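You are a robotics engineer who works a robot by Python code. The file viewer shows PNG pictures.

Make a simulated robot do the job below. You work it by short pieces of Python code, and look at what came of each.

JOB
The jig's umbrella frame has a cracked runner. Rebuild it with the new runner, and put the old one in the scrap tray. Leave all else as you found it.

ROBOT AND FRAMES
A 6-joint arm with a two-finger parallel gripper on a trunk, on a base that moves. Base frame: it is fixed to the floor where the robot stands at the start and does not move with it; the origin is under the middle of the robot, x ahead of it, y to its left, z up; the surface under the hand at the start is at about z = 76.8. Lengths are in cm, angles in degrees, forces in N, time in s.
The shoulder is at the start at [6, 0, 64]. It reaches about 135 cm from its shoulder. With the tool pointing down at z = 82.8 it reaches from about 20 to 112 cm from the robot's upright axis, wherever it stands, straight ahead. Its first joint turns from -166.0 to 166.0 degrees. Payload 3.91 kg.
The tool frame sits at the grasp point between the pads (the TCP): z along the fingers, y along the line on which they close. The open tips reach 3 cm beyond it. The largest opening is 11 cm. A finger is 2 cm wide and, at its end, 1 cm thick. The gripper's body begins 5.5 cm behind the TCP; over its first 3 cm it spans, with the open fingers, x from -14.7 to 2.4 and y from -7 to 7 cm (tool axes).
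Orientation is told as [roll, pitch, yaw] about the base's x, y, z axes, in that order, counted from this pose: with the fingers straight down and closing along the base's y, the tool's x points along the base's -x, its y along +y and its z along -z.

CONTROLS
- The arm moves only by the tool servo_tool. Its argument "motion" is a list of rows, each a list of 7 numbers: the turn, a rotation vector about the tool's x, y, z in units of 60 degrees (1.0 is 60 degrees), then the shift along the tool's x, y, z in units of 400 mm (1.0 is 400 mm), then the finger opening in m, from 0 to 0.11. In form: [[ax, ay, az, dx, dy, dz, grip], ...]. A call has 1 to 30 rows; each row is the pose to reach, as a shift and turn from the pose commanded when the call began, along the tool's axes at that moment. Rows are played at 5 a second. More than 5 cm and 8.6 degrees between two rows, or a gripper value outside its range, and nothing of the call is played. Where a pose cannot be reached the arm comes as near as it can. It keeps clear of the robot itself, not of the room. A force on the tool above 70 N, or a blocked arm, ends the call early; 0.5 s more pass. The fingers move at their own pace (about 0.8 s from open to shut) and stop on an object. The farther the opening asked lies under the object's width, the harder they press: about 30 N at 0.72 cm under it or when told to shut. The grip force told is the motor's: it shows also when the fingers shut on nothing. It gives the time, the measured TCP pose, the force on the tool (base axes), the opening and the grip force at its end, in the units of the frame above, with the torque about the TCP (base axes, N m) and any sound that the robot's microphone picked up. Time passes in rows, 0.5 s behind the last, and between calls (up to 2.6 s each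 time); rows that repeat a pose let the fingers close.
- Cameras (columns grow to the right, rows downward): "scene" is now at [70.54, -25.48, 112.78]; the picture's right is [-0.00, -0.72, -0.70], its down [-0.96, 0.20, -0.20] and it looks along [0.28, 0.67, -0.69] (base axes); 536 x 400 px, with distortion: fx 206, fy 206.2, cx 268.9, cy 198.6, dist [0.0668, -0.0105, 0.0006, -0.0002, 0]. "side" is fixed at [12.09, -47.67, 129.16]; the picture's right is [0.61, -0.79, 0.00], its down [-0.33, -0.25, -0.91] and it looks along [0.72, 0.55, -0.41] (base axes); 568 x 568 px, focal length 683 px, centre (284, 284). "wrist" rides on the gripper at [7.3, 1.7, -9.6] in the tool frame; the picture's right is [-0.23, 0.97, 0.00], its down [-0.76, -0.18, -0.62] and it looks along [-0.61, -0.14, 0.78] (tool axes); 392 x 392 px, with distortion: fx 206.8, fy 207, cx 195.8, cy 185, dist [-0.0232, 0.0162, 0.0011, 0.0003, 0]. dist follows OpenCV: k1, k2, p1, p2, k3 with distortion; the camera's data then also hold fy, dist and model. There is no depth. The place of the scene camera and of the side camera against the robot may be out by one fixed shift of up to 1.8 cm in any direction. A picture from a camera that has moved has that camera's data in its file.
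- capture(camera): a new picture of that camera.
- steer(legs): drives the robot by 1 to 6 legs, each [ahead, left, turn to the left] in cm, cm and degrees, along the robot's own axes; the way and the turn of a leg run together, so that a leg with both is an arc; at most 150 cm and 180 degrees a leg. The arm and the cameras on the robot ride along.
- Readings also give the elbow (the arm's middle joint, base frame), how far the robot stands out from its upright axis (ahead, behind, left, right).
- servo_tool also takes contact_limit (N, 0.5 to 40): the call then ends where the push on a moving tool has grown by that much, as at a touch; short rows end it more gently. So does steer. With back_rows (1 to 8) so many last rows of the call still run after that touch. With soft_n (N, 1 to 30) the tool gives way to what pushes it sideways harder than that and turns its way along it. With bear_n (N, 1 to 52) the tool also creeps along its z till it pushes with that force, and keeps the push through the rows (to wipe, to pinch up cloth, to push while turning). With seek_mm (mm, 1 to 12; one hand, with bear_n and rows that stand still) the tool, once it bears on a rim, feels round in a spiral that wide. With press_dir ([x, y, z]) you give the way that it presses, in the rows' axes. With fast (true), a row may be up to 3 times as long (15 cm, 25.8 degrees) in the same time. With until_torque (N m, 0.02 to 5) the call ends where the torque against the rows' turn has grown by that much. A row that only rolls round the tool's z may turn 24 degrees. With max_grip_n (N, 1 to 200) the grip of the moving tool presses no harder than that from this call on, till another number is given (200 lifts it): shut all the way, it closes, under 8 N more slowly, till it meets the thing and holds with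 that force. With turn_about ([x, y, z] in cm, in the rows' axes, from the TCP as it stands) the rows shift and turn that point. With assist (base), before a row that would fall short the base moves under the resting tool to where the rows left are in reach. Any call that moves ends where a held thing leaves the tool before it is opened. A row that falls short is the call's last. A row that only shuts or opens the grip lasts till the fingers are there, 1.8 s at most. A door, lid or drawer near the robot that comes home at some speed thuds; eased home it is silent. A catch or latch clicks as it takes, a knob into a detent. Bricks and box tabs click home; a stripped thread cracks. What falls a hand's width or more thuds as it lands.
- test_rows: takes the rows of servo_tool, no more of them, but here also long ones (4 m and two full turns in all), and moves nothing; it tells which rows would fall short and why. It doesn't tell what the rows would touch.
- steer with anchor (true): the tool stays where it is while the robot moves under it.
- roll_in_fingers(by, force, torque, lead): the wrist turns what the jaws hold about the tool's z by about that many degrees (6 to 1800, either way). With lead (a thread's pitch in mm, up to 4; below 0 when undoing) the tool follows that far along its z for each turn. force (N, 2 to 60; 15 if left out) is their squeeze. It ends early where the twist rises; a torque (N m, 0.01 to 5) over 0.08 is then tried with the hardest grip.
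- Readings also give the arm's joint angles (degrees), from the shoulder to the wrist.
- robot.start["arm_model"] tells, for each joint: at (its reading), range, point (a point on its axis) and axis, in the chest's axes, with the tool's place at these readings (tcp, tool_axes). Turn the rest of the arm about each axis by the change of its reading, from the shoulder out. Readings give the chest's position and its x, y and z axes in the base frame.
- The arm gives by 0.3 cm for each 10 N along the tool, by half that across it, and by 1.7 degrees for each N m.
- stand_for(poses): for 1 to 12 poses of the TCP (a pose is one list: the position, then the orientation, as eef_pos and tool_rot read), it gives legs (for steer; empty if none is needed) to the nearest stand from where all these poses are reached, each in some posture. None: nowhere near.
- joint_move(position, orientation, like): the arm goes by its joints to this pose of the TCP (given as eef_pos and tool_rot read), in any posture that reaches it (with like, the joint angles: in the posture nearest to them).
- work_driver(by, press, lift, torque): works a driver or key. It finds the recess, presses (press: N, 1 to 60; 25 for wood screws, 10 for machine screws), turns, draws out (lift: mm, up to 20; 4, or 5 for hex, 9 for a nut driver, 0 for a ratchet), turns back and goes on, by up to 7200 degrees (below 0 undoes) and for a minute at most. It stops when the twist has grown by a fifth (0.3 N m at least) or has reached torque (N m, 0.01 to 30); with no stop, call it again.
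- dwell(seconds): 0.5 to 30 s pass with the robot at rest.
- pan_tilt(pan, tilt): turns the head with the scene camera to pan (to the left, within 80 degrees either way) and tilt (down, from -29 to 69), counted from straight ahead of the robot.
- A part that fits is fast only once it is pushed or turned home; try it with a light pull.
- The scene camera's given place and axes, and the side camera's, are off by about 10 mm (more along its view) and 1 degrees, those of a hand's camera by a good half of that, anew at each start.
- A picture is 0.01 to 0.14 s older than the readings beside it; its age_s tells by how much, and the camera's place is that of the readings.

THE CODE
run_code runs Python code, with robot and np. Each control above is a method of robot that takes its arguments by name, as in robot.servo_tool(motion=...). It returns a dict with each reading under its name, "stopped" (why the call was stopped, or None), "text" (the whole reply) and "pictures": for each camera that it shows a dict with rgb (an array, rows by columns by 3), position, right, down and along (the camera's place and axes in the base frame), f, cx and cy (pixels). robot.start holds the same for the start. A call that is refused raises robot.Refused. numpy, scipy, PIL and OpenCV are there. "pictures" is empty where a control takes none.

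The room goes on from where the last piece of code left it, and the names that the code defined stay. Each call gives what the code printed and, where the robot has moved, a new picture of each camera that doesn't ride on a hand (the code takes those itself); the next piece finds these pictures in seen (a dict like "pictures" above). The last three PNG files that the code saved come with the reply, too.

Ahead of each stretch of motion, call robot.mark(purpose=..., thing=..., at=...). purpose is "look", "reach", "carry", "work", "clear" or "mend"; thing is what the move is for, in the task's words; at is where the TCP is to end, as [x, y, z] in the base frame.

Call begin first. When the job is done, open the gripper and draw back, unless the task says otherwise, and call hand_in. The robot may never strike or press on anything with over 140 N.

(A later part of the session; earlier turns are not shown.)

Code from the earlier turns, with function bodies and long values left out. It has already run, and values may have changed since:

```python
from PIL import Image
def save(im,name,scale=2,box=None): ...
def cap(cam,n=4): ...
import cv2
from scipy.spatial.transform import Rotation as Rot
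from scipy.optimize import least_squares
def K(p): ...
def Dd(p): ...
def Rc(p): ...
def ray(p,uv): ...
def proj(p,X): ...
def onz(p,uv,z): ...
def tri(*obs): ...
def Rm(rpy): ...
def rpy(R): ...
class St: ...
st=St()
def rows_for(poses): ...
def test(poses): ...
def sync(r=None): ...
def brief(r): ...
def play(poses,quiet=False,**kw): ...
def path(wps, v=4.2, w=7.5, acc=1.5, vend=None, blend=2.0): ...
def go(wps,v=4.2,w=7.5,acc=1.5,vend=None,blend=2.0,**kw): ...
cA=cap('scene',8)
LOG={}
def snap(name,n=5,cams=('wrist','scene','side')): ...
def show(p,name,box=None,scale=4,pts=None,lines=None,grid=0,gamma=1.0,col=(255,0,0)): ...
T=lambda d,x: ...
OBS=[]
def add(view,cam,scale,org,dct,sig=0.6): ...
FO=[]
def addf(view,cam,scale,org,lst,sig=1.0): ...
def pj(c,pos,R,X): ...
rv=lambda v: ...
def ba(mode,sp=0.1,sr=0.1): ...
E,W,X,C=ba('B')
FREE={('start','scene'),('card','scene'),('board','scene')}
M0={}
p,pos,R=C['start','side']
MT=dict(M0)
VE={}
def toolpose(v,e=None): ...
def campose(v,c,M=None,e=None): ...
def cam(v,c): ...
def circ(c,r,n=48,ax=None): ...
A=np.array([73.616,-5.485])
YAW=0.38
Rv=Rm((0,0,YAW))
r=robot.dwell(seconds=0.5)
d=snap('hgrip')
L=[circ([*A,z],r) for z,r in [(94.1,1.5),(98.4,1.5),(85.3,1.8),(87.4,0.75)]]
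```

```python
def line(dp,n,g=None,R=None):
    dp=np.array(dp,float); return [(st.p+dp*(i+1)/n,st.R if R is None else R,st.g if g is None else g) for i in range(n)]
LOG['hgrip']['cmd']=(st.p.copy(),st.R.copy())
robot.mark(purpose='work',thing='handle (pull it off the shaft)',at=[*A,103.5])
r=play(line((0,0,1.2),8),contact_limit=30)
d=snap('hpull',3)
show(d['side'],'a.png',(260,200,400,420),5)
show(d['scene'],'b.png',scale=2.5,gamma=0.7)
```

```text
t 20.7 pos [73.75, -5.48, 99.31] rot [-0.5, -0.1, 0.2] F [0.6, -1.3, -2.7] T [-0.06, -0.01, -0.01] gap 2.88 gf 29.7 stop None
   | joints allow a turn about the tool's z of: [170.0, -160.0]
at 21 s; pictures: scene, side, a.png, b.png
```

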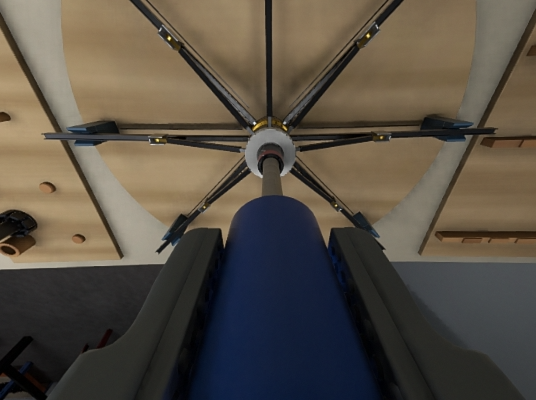

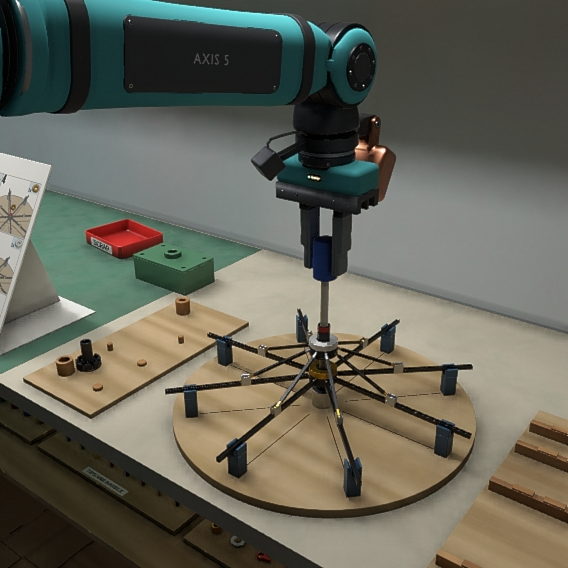

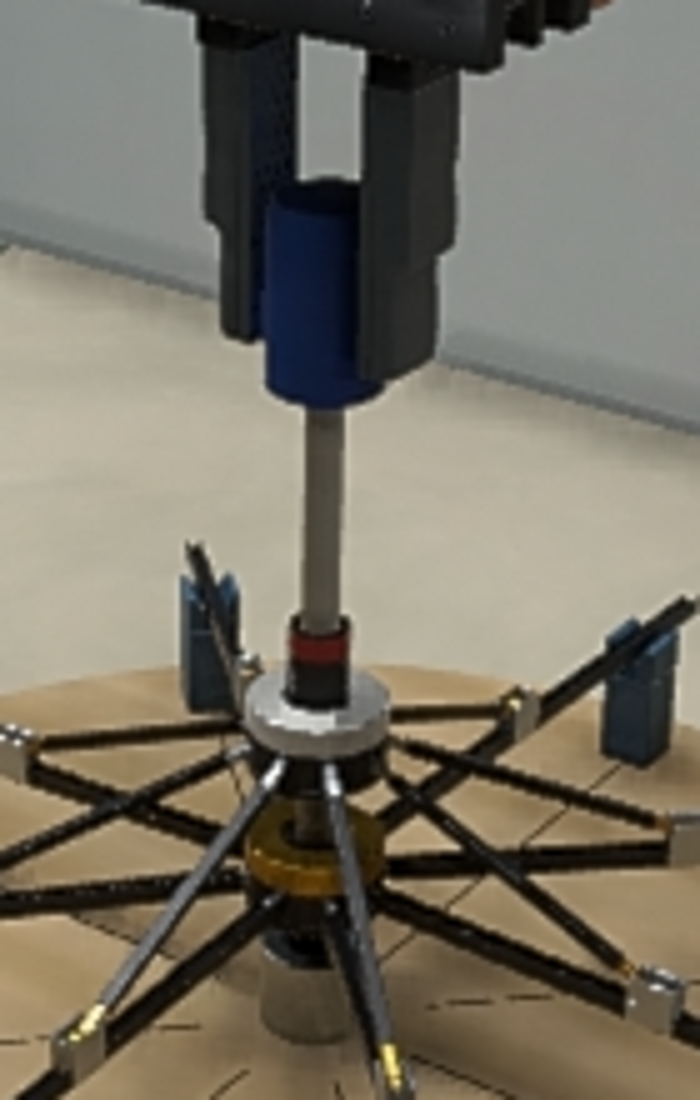

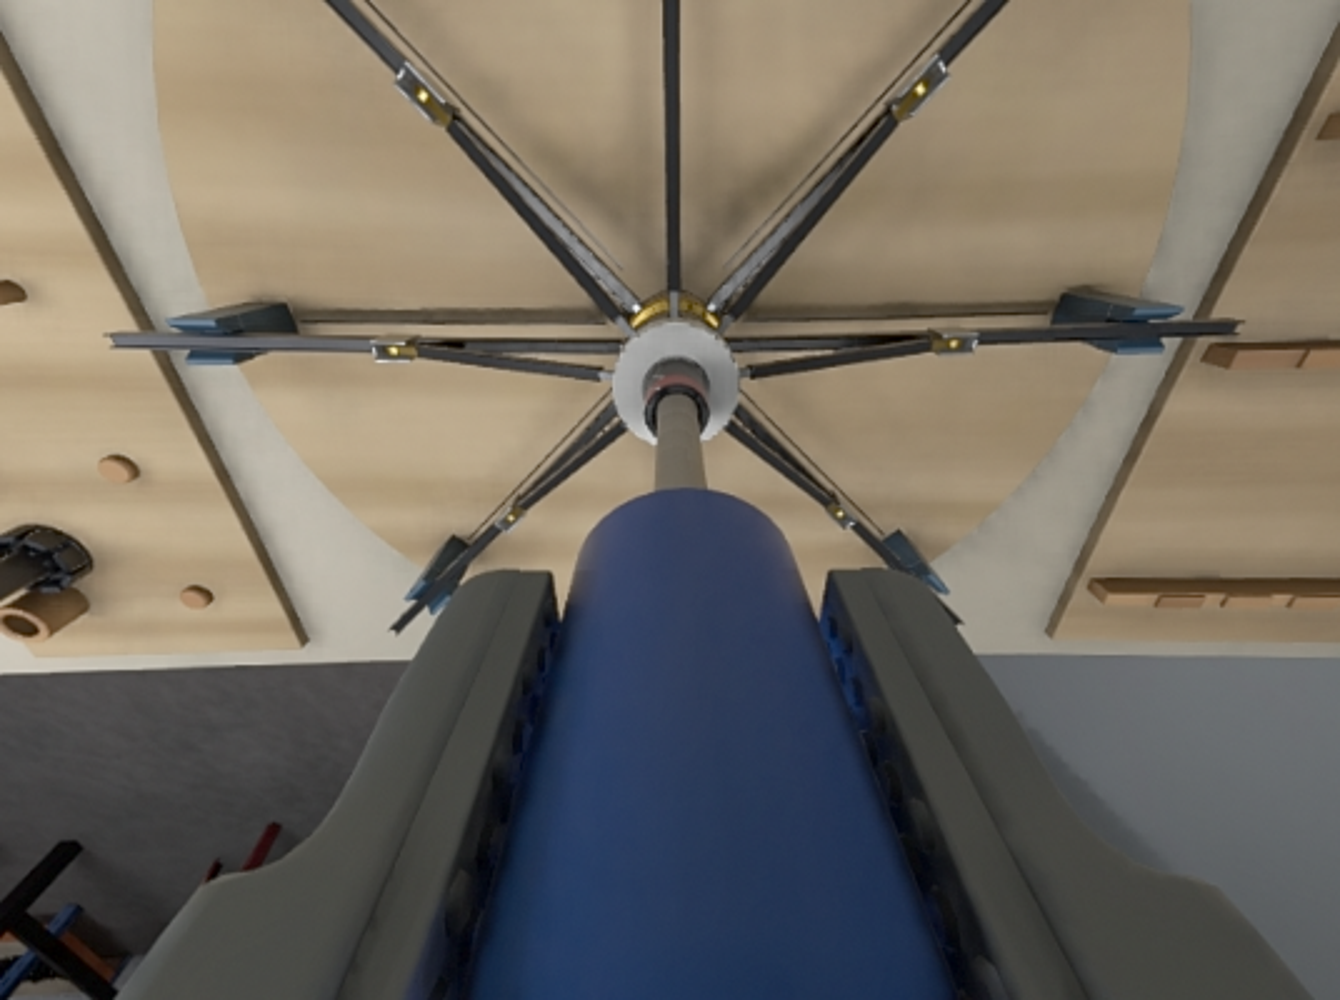

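```python
robot.mark(purpose='mend',thing='umbrella frame (set it back in the jig)',at=[*A,98.0])
r=play(line((0,0,-1.2),8),contact_limit=10)
r=robot.dwell(seconds=0.5); brief(r); st.last=r
d=snap('hback',3)
I1=show(d['side'],None,(150,220,500,520),2.2); I2=show(LOG['hgrip']['side'],None,(150,220,500,520),2.2)
def hcat(ims,name):
    W=sum(i.width for i in ims); H=max(i.height for i in ims); O=Image.new('RGB',(W,H)); x=0
    for i in ims: O.paste(i,(x,0)); x+=i.width
    if name: O.save(name)
    return O
hcat([I2,I1],'a.png')
hcat([show(cA,None,(275,265,315,320),16),show(cA,None,(255,188,295,243),16)],'b.png')
Image.fromarray(np.clip(np.abs(d['scene']['rgb']-LOG['hgrip']['scene']['rgb'])*4,0,255).astype(np.uint8)).resize((1072,800)).save('c.png')
```

```text
t 22.6 pos [73.65, -5.55, 98.17] rot [-0.3, -0.1, 0.0] F [0.7, -0.5, -1.8] T [0.01, 0.03, 0.03] gap 2.88 gf 30.1 stop None
   | joints allow a turn about the tool's z of: [170.0, -160.0]
t 23.1 pos [73.65, -5.56, 98.16] rot [-0.3, -0.1, 0.0] F [0.5, 0.0, -1.9] T [-0.01, 0.05, 0.01] gap 2.88 gf 29.7 stop None
   | mean force: [0.0, -0.22, -1.75]
at 23 s; pictures: scene, side, a.png, b.png, c.png
```

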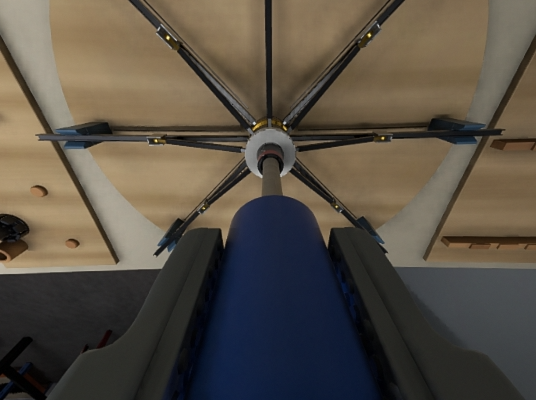

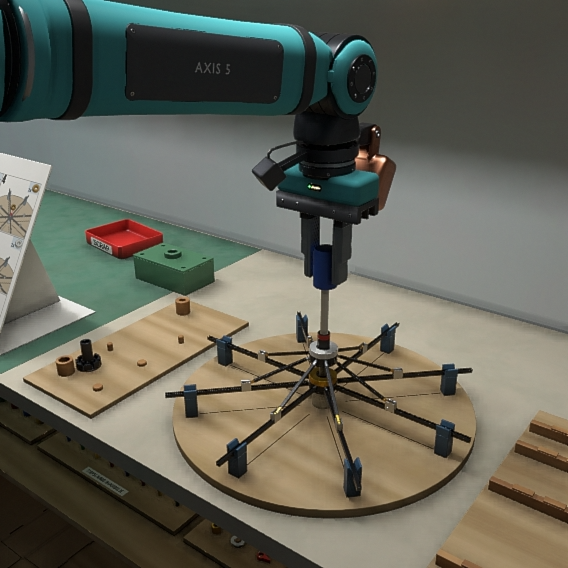

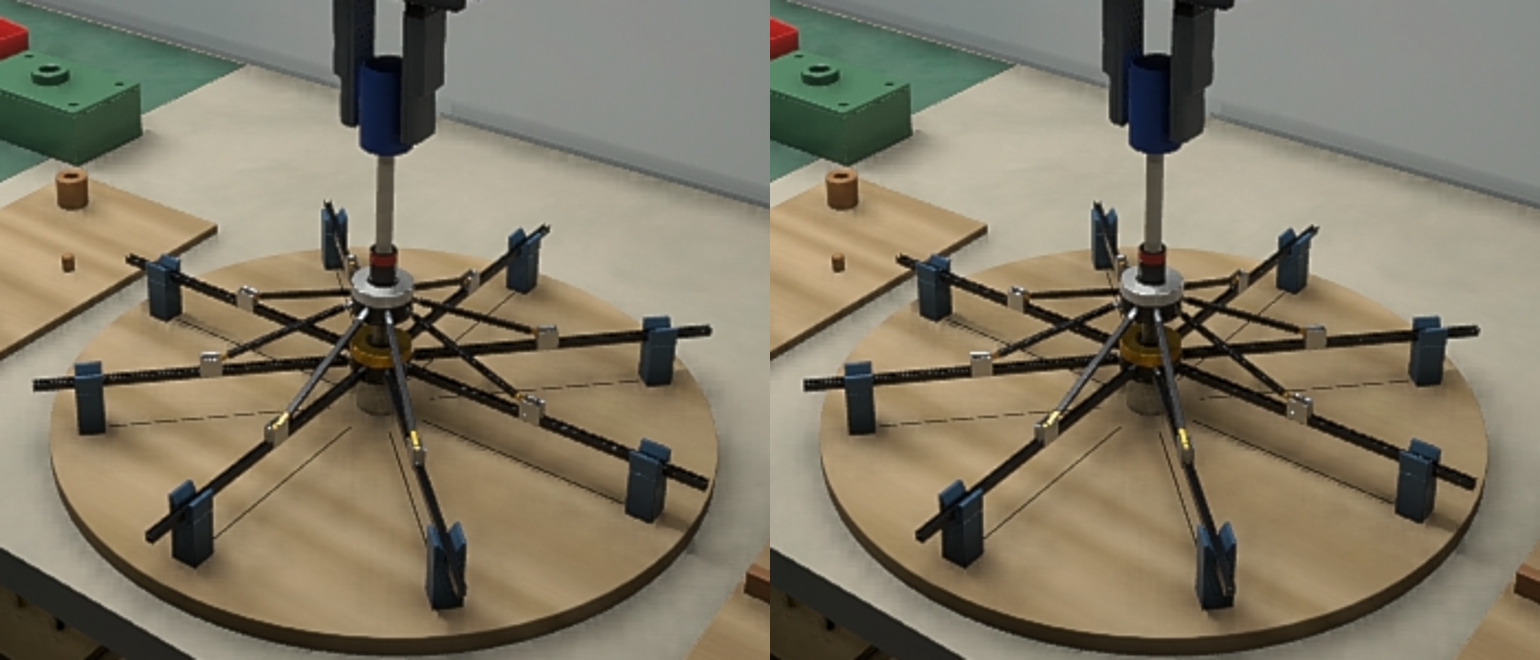

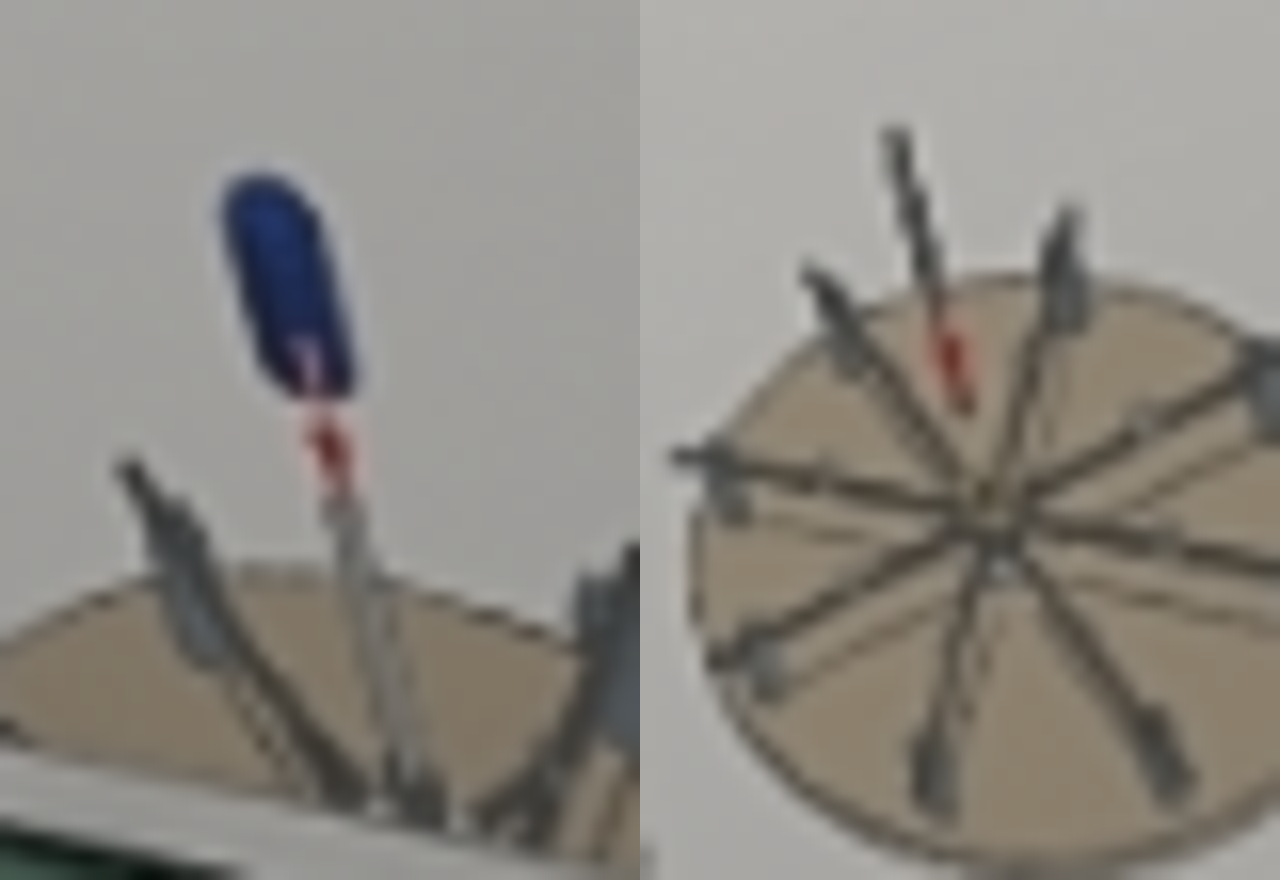

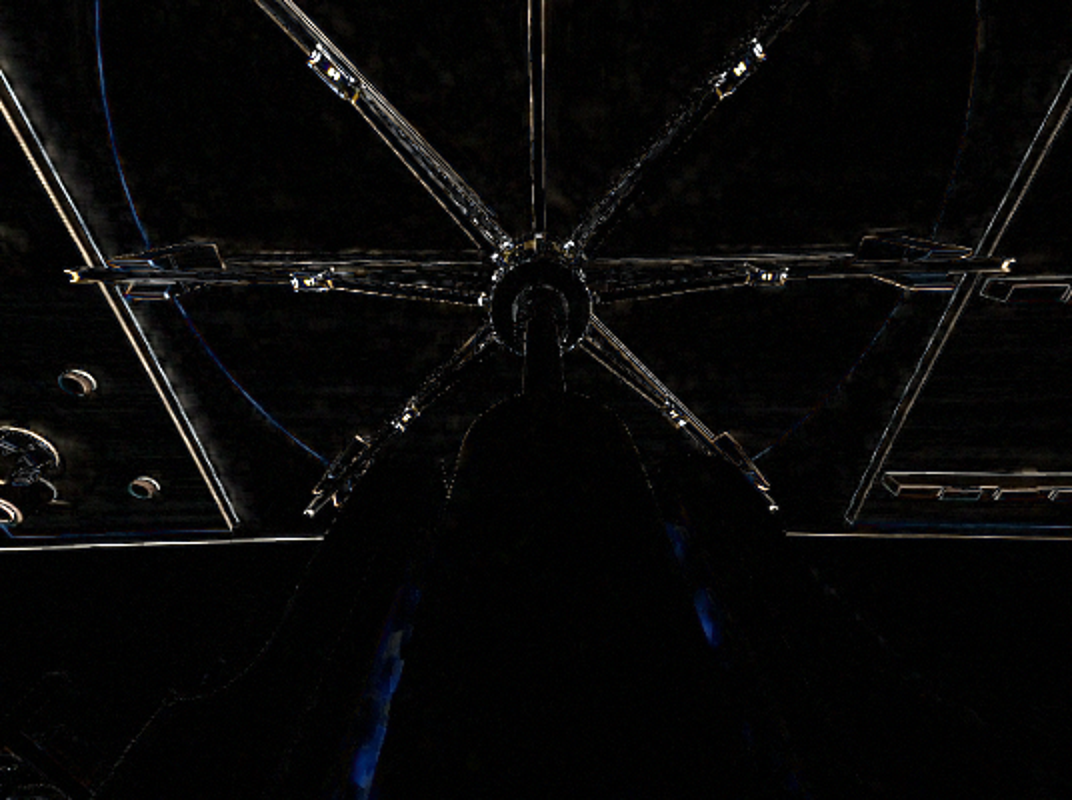

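```python
pg=st.p.copy()
r=play(line((0,0,-0.5),5),contact_limit=20)
d=snap('hpress',3)
r=robot.dwell(seconds=0.5); brief(r); st.last=r
hcat([show(LOG[k]['side'],None,(295,325,350,415),7) for k in ('hhover','hpull','hback','hpress')],'a.png')
```

```text
t 24.4 pos [73.66, -5.54, 98.14] rot [-0.4, -0.2, 0.1] F [0.7, 0.2, 9.0] T [-0.05, -0.04, 0.01] gap 2.88 gf 30.5 stop None
   | joints allow a turn about the tool's z of: [170.0, -160.0]
t 24.9 pos [73.66, -5.55, 98.14] rot [-0.2, -0.2, 0.0] F [-0.9, 0.8, 9.9] T [-0.02, 0.01, 0.0] gap 2.88 gf 30.2 stop None
   | mean force: [-0.12, 0.13, 10.2]
at 25 s; pictures: scene, side, a.png
```

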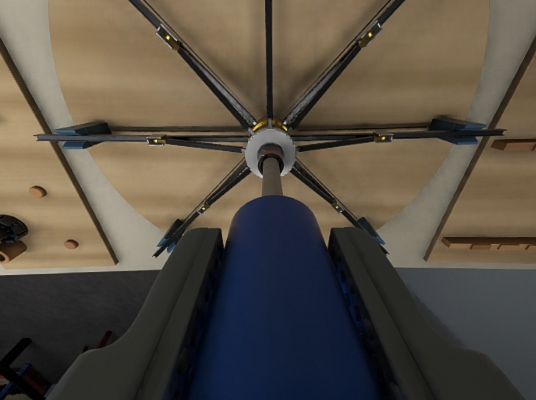

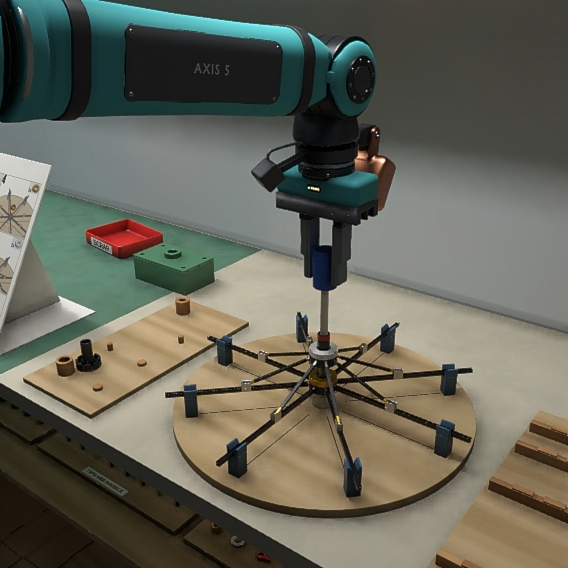

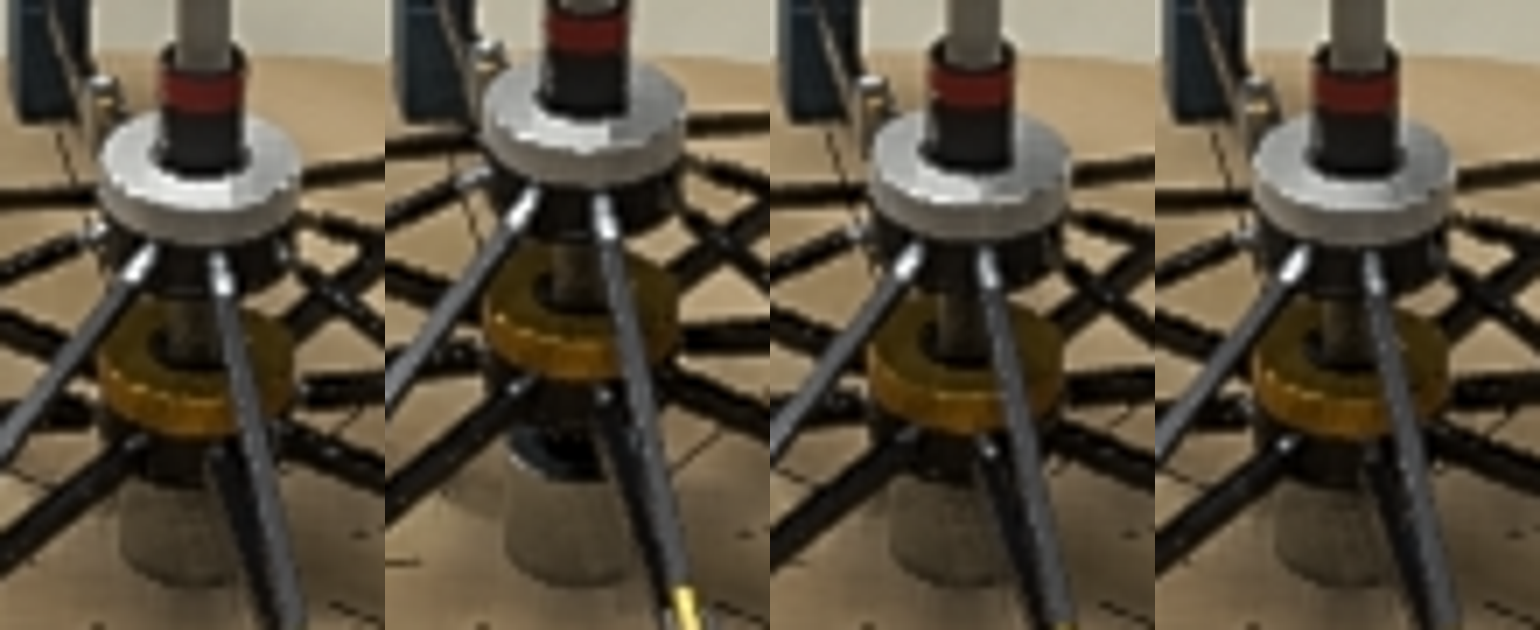

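```python
robot.mark(purpose='work',thing='umbrella frame (light pull to test its seat)',at=[*A,98.3])
r=play(line((0,0,0.8),6)+[(st.p+[0,0,0.8],st.R,0.0)]*3)
d=snap('hpull2',3)
hcat([show(LOG[k]['side'],None,(295,325,350,415),7) for k in ('hhover','hpress','hpull2')],'a.png')
```

```text
t 26.8 pos [73.73, -5.48, 98.3] rot [-0.4, -0.2, 0.1] F [-0.7, -1.4, -1.7] T [-0.08, 0.01, 0.04] gap 2.88 gf 29.3 stop None
   | mean force: [-0.02, -0.47, -1.79]
   | joints allow a turn about the tool's z of: [170.0, -160.0]
at 27 s; pictures: scene, side, a.png
```

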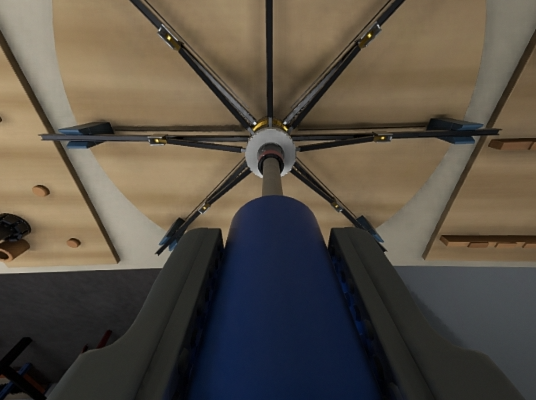

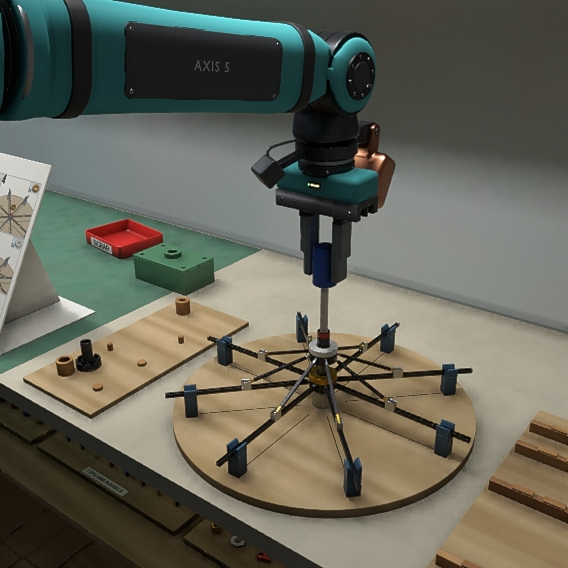

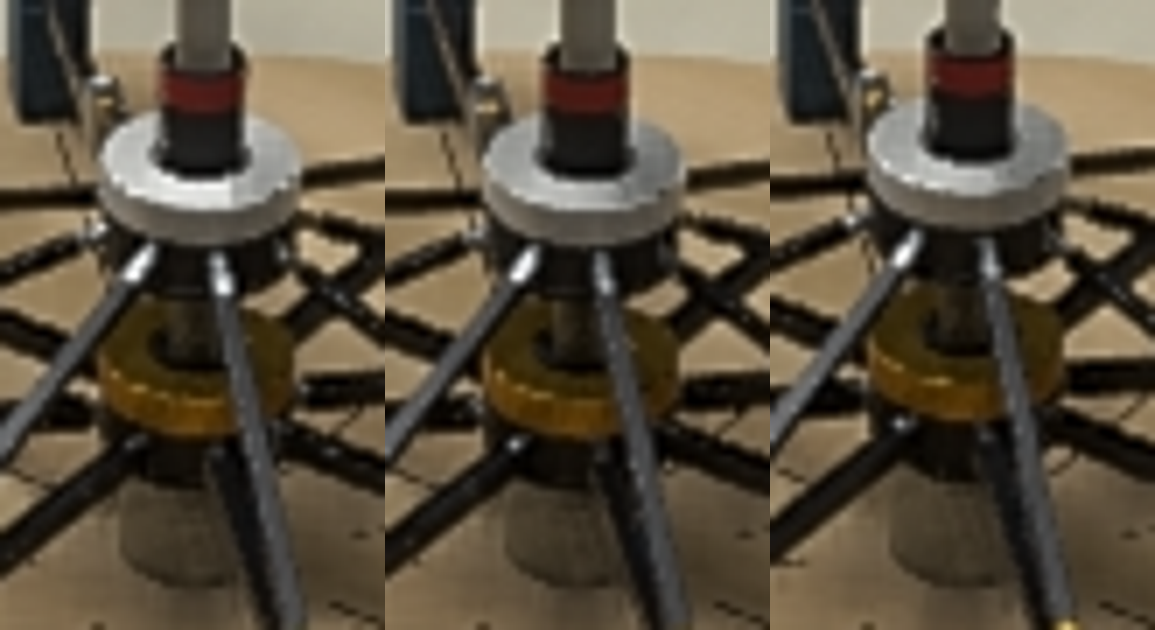

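```python
robot.mark(purpose='work',thing='handle (try turning it loose)',at=[*A,97.9])
r=play(line((0,0,-0.5),3))
R1=st.R.copy()
ps=[(st.p,rv([0,0,2.0*(i+1)])@R1,0.0) for i in range(10)]
r=play(ps,until_torque=0.2)
d=snap('hturn',3)
show(d['scene'],'a.png',scale=2.5,gamma=0.7)
hcat([show(LOG[k]['side'],None,(150,220,500,520),2.2) for k in ('hpress','hturn')],'b.png')
```

```text
t 27.6 pos [73.75, -5.59, 98.02] rot [-0.3, -0.1, 0.2] F [0.4, -0.3, -0.5] T [0.0, 0.01, 0.01] gap 2.88 gf 30.0 stop None
   | joints allow a turn about the tool's z of: [170.0, -160.0]
t 30.6 pos [73.8, -5.62, 98.02] rot [-0.3, 0.0, 20.2] F [0.0, -0.6, 2.6] T [-0.08, 0.08, -0.07] gap 2.89 gf 30.2 stop None
   | joints allow a turn about the tool's z of: [190.0, -140.0]
at 31 s; pictures: scene, side, a.png, b.png
```

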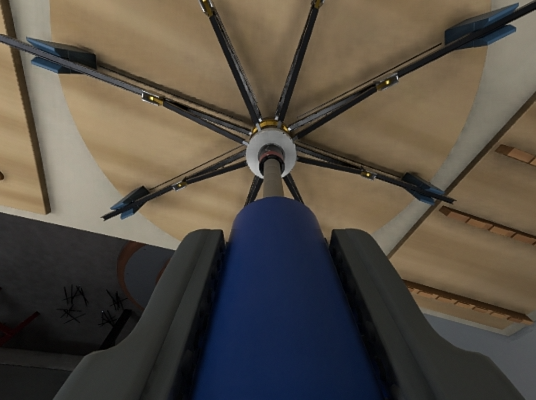

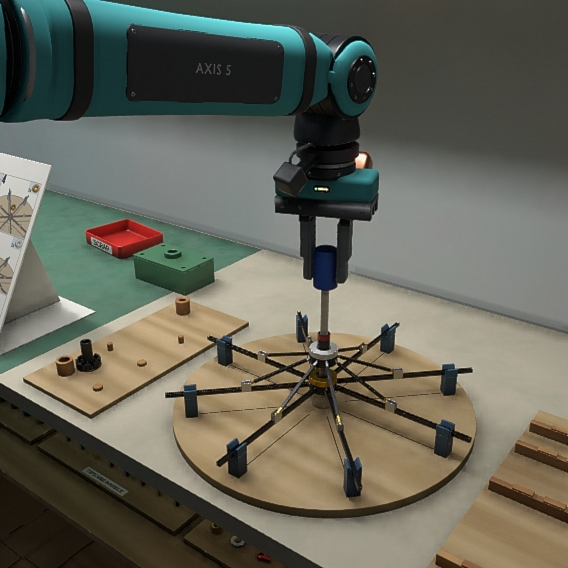

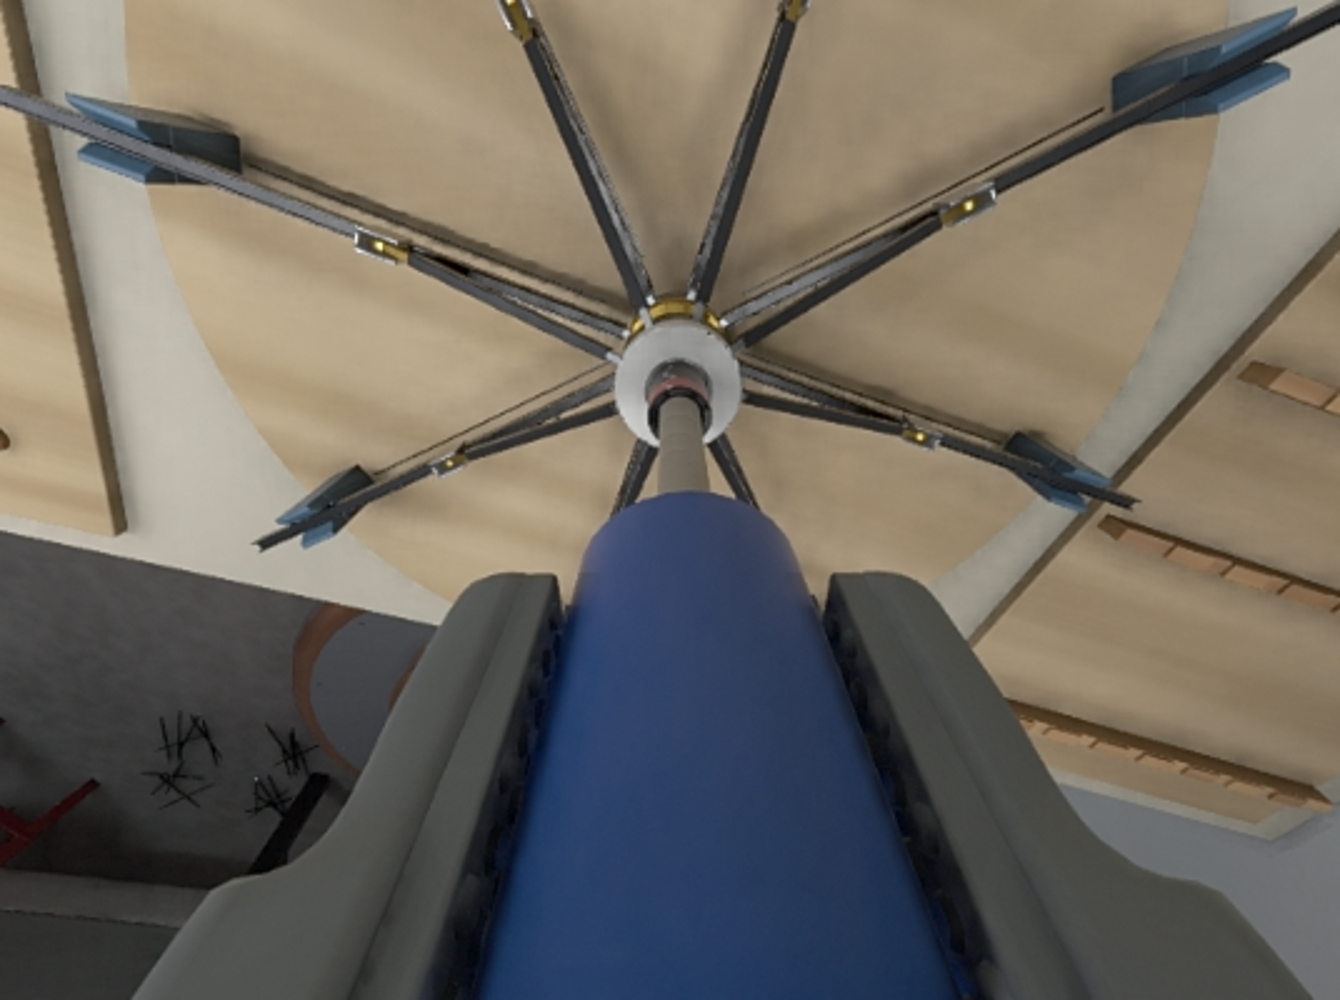

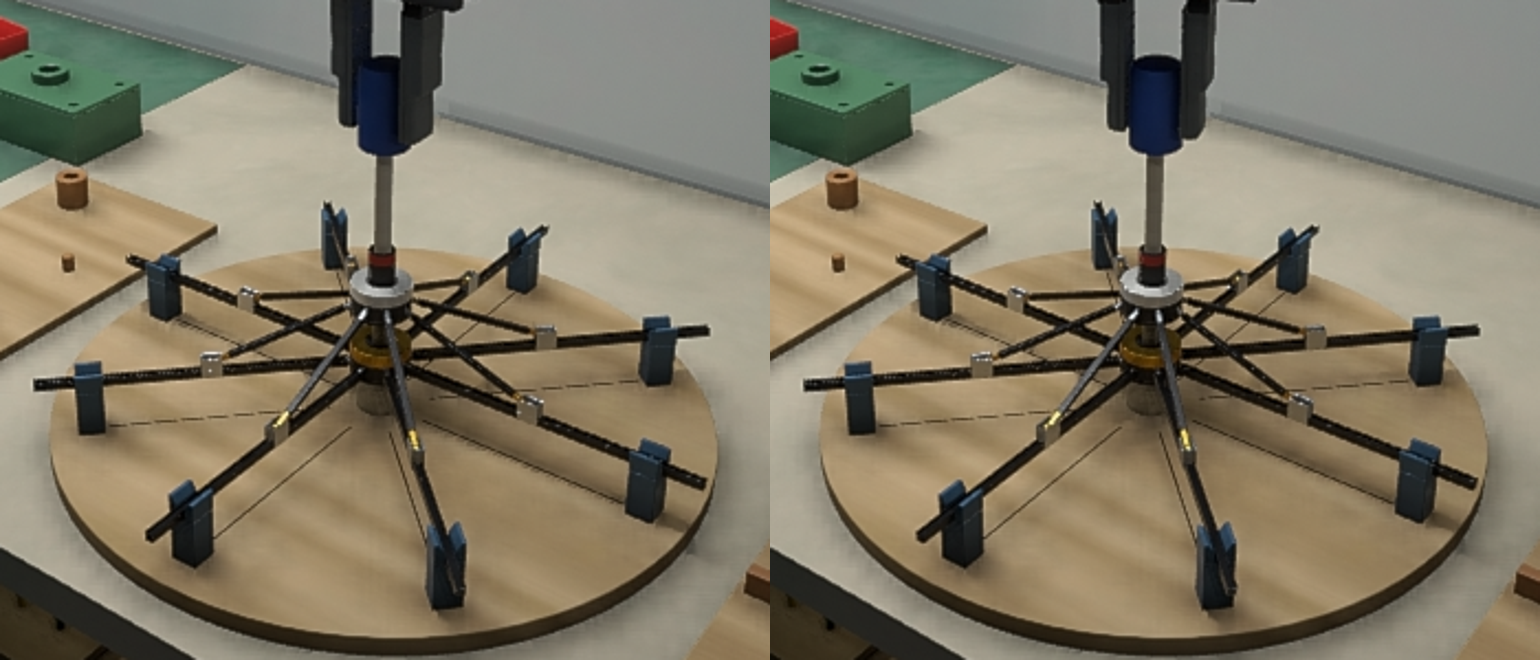

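```python
robot.mark(purpose='work',thing='handle (draw it off the shaft)',at=[*A,98.5])
r=play(line((0,0,0.7),5)+[(st.p+[0,0,0.7],st.R,0.0)]*2)
d=snap('hpull3',3)
hcat([show(LOG[k]['side'],None,(295,235,355,415),6) for k in ('hhover','hturn','hpull3')],'a.png')
```

```text
t 32.1 pos [73.84, -5.51, 98.59] rot [-0.3, 0.0, 20.2] F [-0.9, -1.0, -2.7] T [-0.04, 0.02, -0.06] gap 2.89 gf 30.1 stop None
   | mean force: [-0.35, -0.17, -2.28]
   | joints allow a turn about the tool's z of: [190.0, -140.0]
at 32 s; pictures: scene, side, a.png
```

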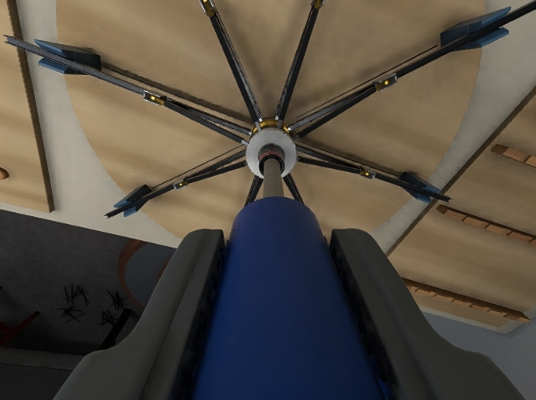

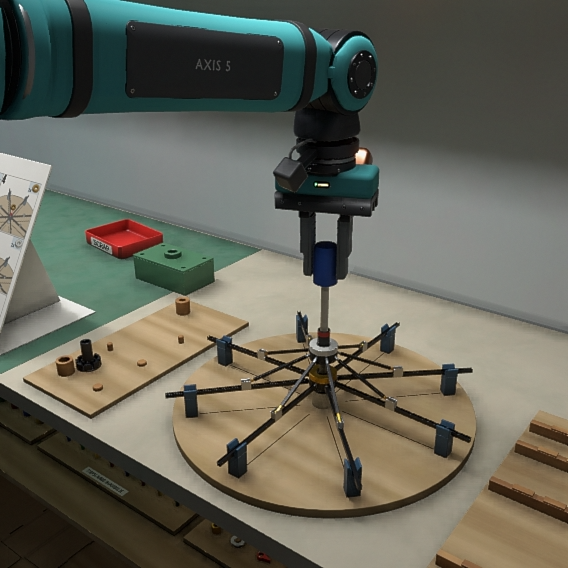

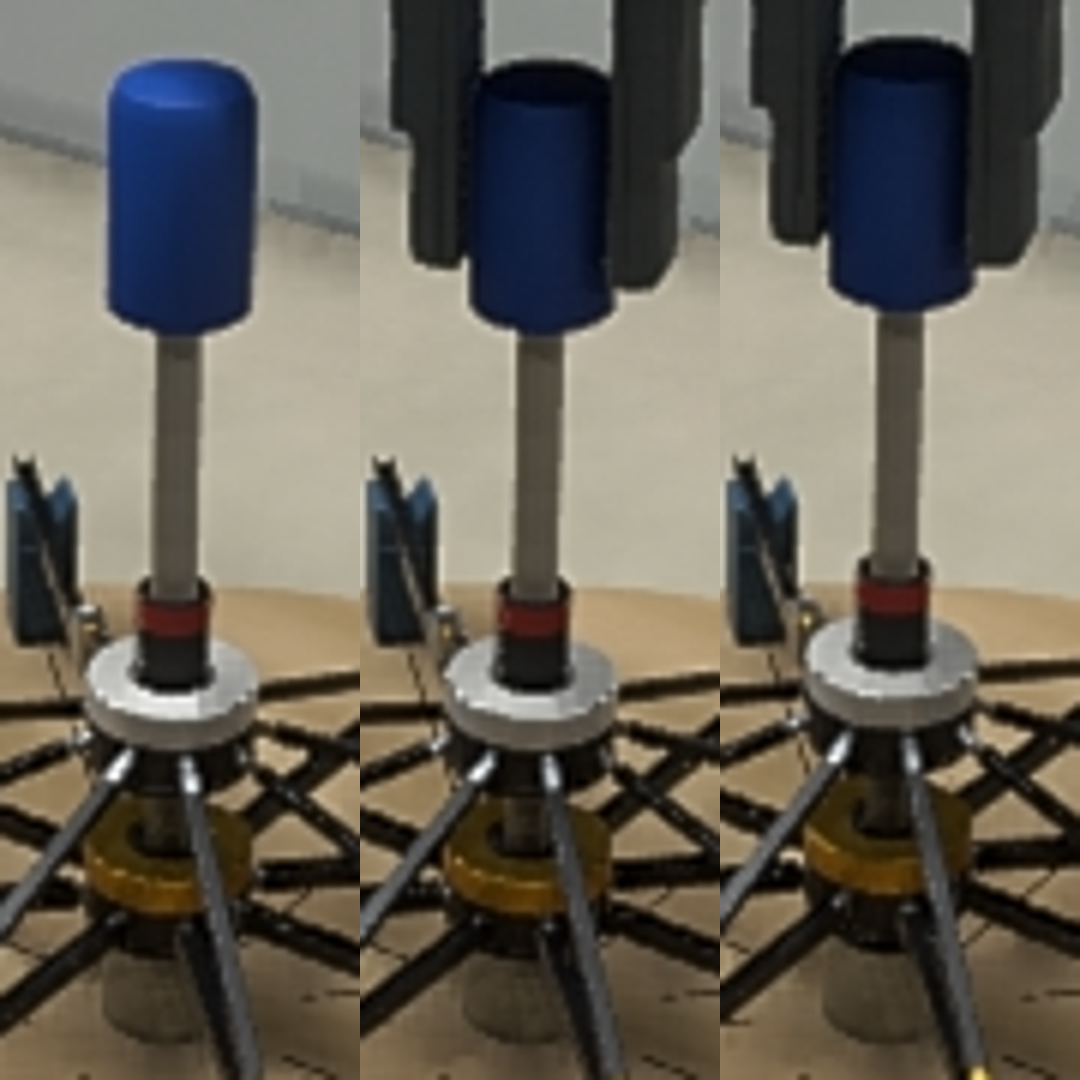

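```python
def tcam(v,c):
    q=dict(LOG[v][c]); q['position']=MT[c][0]; q['right'],q['down'],q['along']=MT[c][1]; return q
o1,d1=ray(tcam('hgrip','scene'),(275,195.3)); o2,d2=ray(tcam('hgrip','wrist'),(205.5,128.8))
for z in (3.7,3.9,4.1): print(z,o1+d1*(z-o1[2])/d1[2],o2+d2*(z-o2[2])/d2[2])
```

```text
3.7 [-1.617 -0.003  3.7  ] [1.579 0.39  3.7  ]
3.9 [-1.507 -0.009  3.9  ] [1.498 0.378 3.9  ]
4.1 [-1.397 -0.015  4.1  ] [1.417 0.367 4.1  ]
at 32 s; pictures: none, as the robot has not moved
```

```python
robot.mark(purpose='work',thing='handle (turn it off the shaft)',at=[*A,98.5])
R1=st.R.copy()
ps=[(st.p,rv([0,0,a])@R1,0.0) for a in [2.5,7.5]+list(np.linspace(15,107.5,14))+[112.5,115]]
r=play(ps,until_torque=0.25)
d=snap('hturn2',3)
hcat([show(LOG[k]['side'],None,(295,235,355,415),6) for k in ('hhover','hpull3','hturn2')],'a.png')
show(d['scene'],'b.png',scale=2.5,gamma=0.7)
```

```text
t 36.2 pos [73.79, -5.47, 98.66] rot [0.0, 0.1, 135.0] F [0.6, 0.8, -2.3] T [0.35, -0.03, -0.02] gap 2.89 gf 30.3 stop None
   | joints allow a turn about the tool's z of: [310.0, -30.0]
at 36 s; pictures: scene, side, a.png, b.png
```

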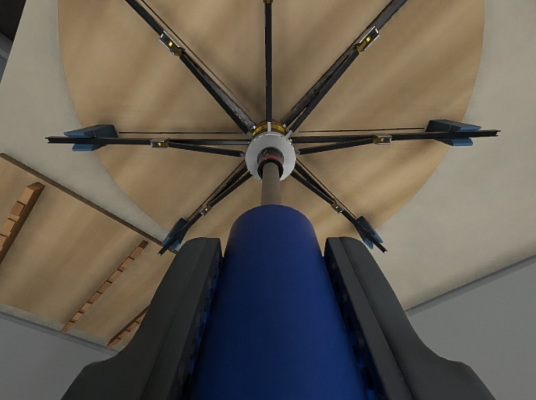

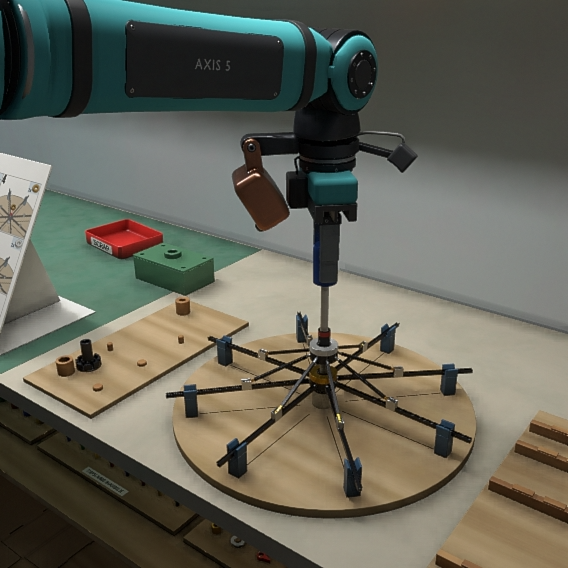

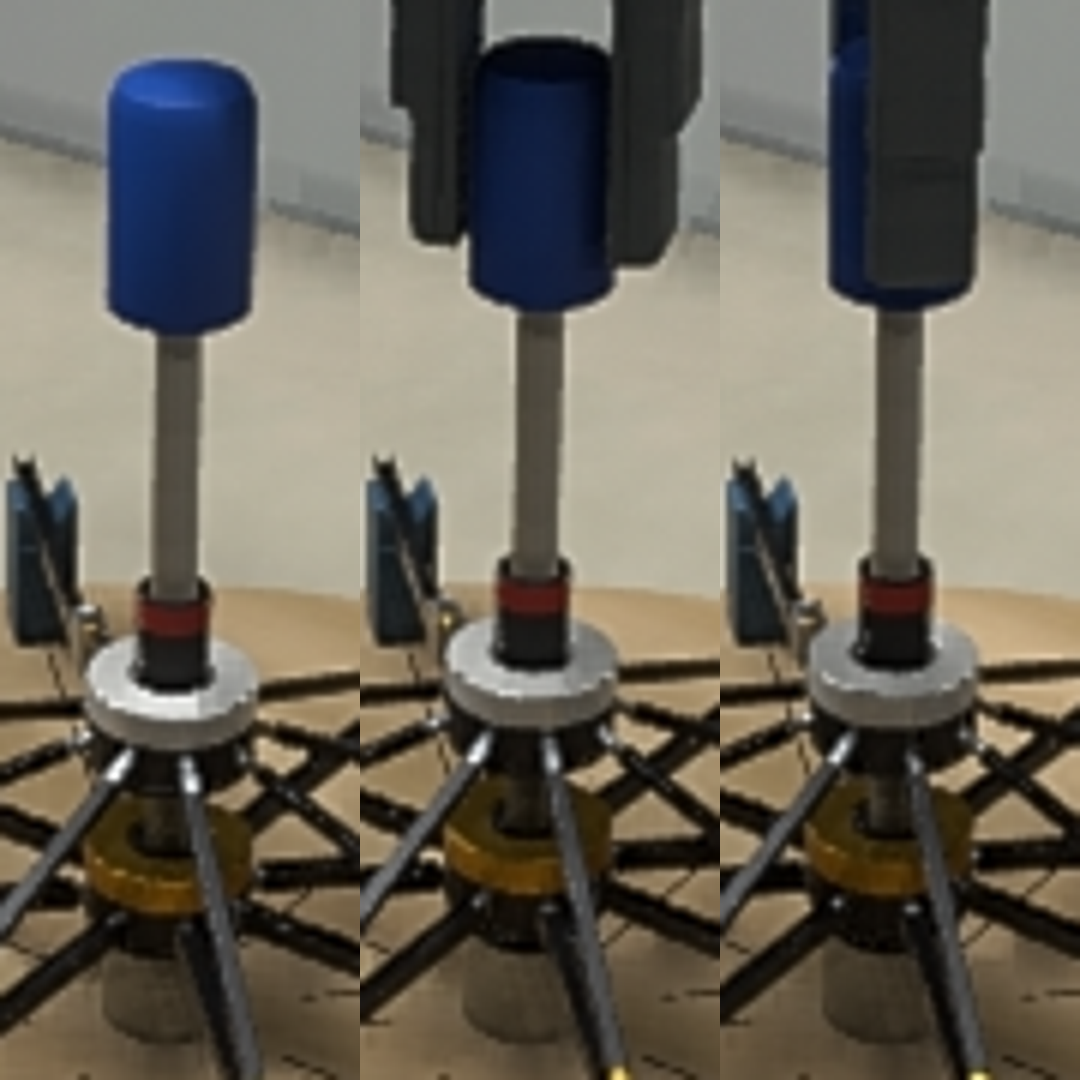

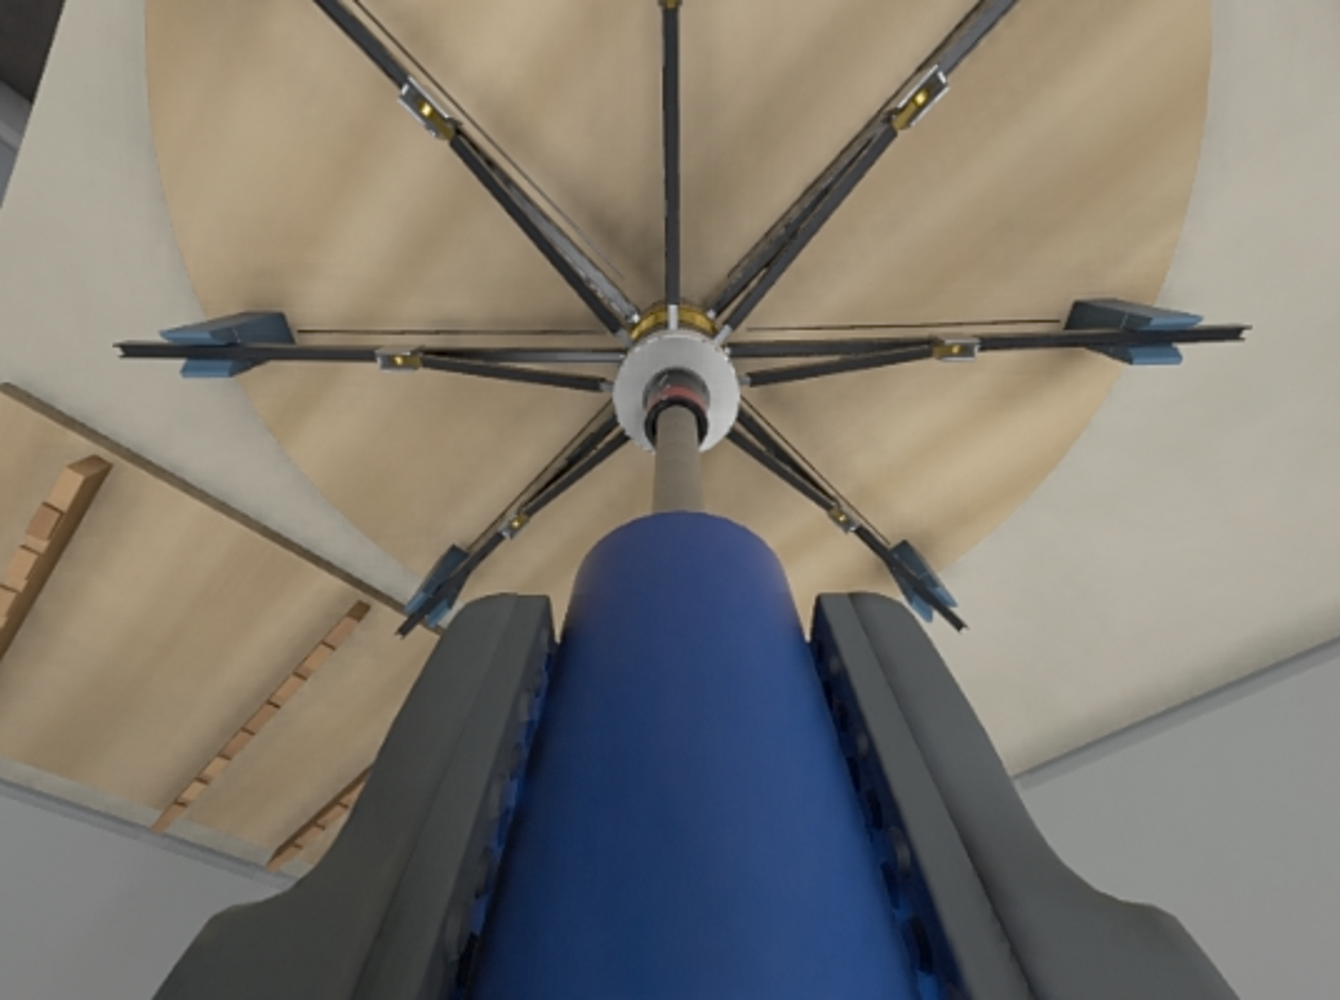

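```python
print(st.last['text'])
for n,d in LOG.items():
    print(n,d.get('head'),'scene',d['R'].T@(d['scene']['position']-d['p']),Rot.from_matrix(Rc(d['scene'])@d['R']@MT['scene'][1].T).as_rotvec(degrees=True),'wrist',d['R'].T@(d['wrist']['position']-d['p']))
def shift(a,b,box):
    A_=cv2.cvtColor(a.astype(np.float32),cv2.COLOR_RGB2GRAY); B_=cv2.cvtColor(b.astype(np.float32),cv2.COLOR_RGB2GRAY)
    x0,y0,x1,y1=box; Tm=A_[y0:y1,x0:x1]; Wm=np.array([[1,0,x0],[0,1,y0]],np.float32)
    cc,Wm=cv2.findTransformECC(Tm,B_,Wm,cv2.MOTION_TRANSLATION,(3,100,1e-6),None,1)
    return np.array([Wm[0,2]-x0,Wm[1,2]-y0]),round(cc,3)
for k in ('hturn','hpull3','hturn2'):
    print(k,'handle bottom',shift(LOG['hhover']['side']['rgb'],LOG[k]['side']['rgb'],(316,286,332,296)),'sleeve',shift(LOG['hhover']['side']['rgb'],LOG[k]['side']['rgb'],(316,328,332,346)))
hcat([show(LOG[k]['wrist'],None,(130,60,280,240),4) for k in ('hpull3','hturn2')],'a.png')
show(LOG['hturn2']['side'],'b.png',(220,90,430,300),5)
```

```text
clock: 36.2
eef_pos: [73.79, -5.47, 98.66]
tool_rot: [0.0, 0.1, 135.0]
contact_force: [0.6, 0.8, -2.3]
wrist_torque: [0.35, -0.03, -0.02]
finger_gap: 2.89
grip_force: 30.3
joint angles: [4.7, 7.8, 0.0, 89.9, -0.1, 82.0, -139.6]
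elbow: [18.74, -0.99, 122.05]
joints allow a turn about the tool's z of: [310.0, -30.0]
robot x, y, heading: [-0.14, 0.09, 0.3]
stands out: [79.8, 30.5, 30.5, 30.5]
chest position: [6.2, -0.0, 63.86]
chest axes: [[1.0, 0.0, -0.0038], [0.0, 1.0, 0.0001], [0.0038, -0.0001, 1.0]]
head pan, tilt: [0.1, 30.0]
card [0.1, -18.0] scene [-14.634   0.136  -2.099] [-47.648   0.078   0.325] wrist [ 7.276  1.853 -9.58 ]
board [0.1, -18.0] scene [-14.8     0.041  -1.94 ] [-47.54    0.079   0.292] wrist [ 7.227  1.696 -9.484]
board2 [0.1, 30.0] scene [-4.63   0.034 -0.98 ] [ 0.402 -0.018  0.281] wrist [ 7.227  1.689 -9.477]
hhover [0.1, 30.0] scene [-4.544  0.014 -1.144] [ 0.23  -0.105  0.23 ] wrist [ 7.237  1.609 -9.519]
start None scene [-14.36   7.54  -5.09] [-43.64   45.009   5.417] wrist [ 7.29  1.4  -9.49]
hgrip [0.1, 30.0] scene [-4.472  0.149 -1.023] [ 0.348 -0.117  0.236] wrist [ 7.37   1.86  -9.549]
hpull [0.1, 30.0] scene [-4.482 -0.055 -1.022] [0.37  0.072 0.23 ] wrist [ 7.277  1.703 -9.458]
hback [0.1, 30.0] scene [-4.552 -0.016 -1.072] [ 0.369 -0.103  0.354] wrist [ 7.363  1.58  -9.521]
hpress [0.1, 30.0] scene [-4.503  0.005 -0.984] [ 0.356 -0.085  0.256] wrist [ 7.304  1.657 -9.467]
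hpull2 [0.1, 30.0] scene [-4.504  0.004 -1.144] [ 0.464 -0.091  0.254] wrist [ 7.264  1.646 -9.587]
hturn [0.1, 30.0] scene [-4.495  0.077 -1.11 ] [ 0.393 -0.006  0.259] wrist [ 7.331  1.688 -9.649]
hpull3 [0.1, 30.0] scene [-4.449  0.009 -1.04 ] [ 0.335 -0.     0.301] wrist [ 7.431  1.704 -9.629]
hturn2 [0.1, 30.0] scene [-4.51   0.113 -1.008] [ 0.4   -0.095  0.243] wrist [ 7.229  1.909 -9.437]
hturn handle bottom (array([ 0.279, -0.157], dtype=float32), 0.995) sleeve (array([-0.012,  0.033], dtype=float32), 0.98)
hpull3 handle bottom (array([ 0.313, -3.877], dtype=float32), 0.997) sleeve (array([-0.036, -3.641], dtype=float32), 0.971)
hturn2 handle bottom (array([ 0.189, -4.051], dtype=float32), 0.994) sleeve (array([ 0.319, -3.679], dtype=float32), 0.963)
at 36 s; pictures: a.png, b.png
```

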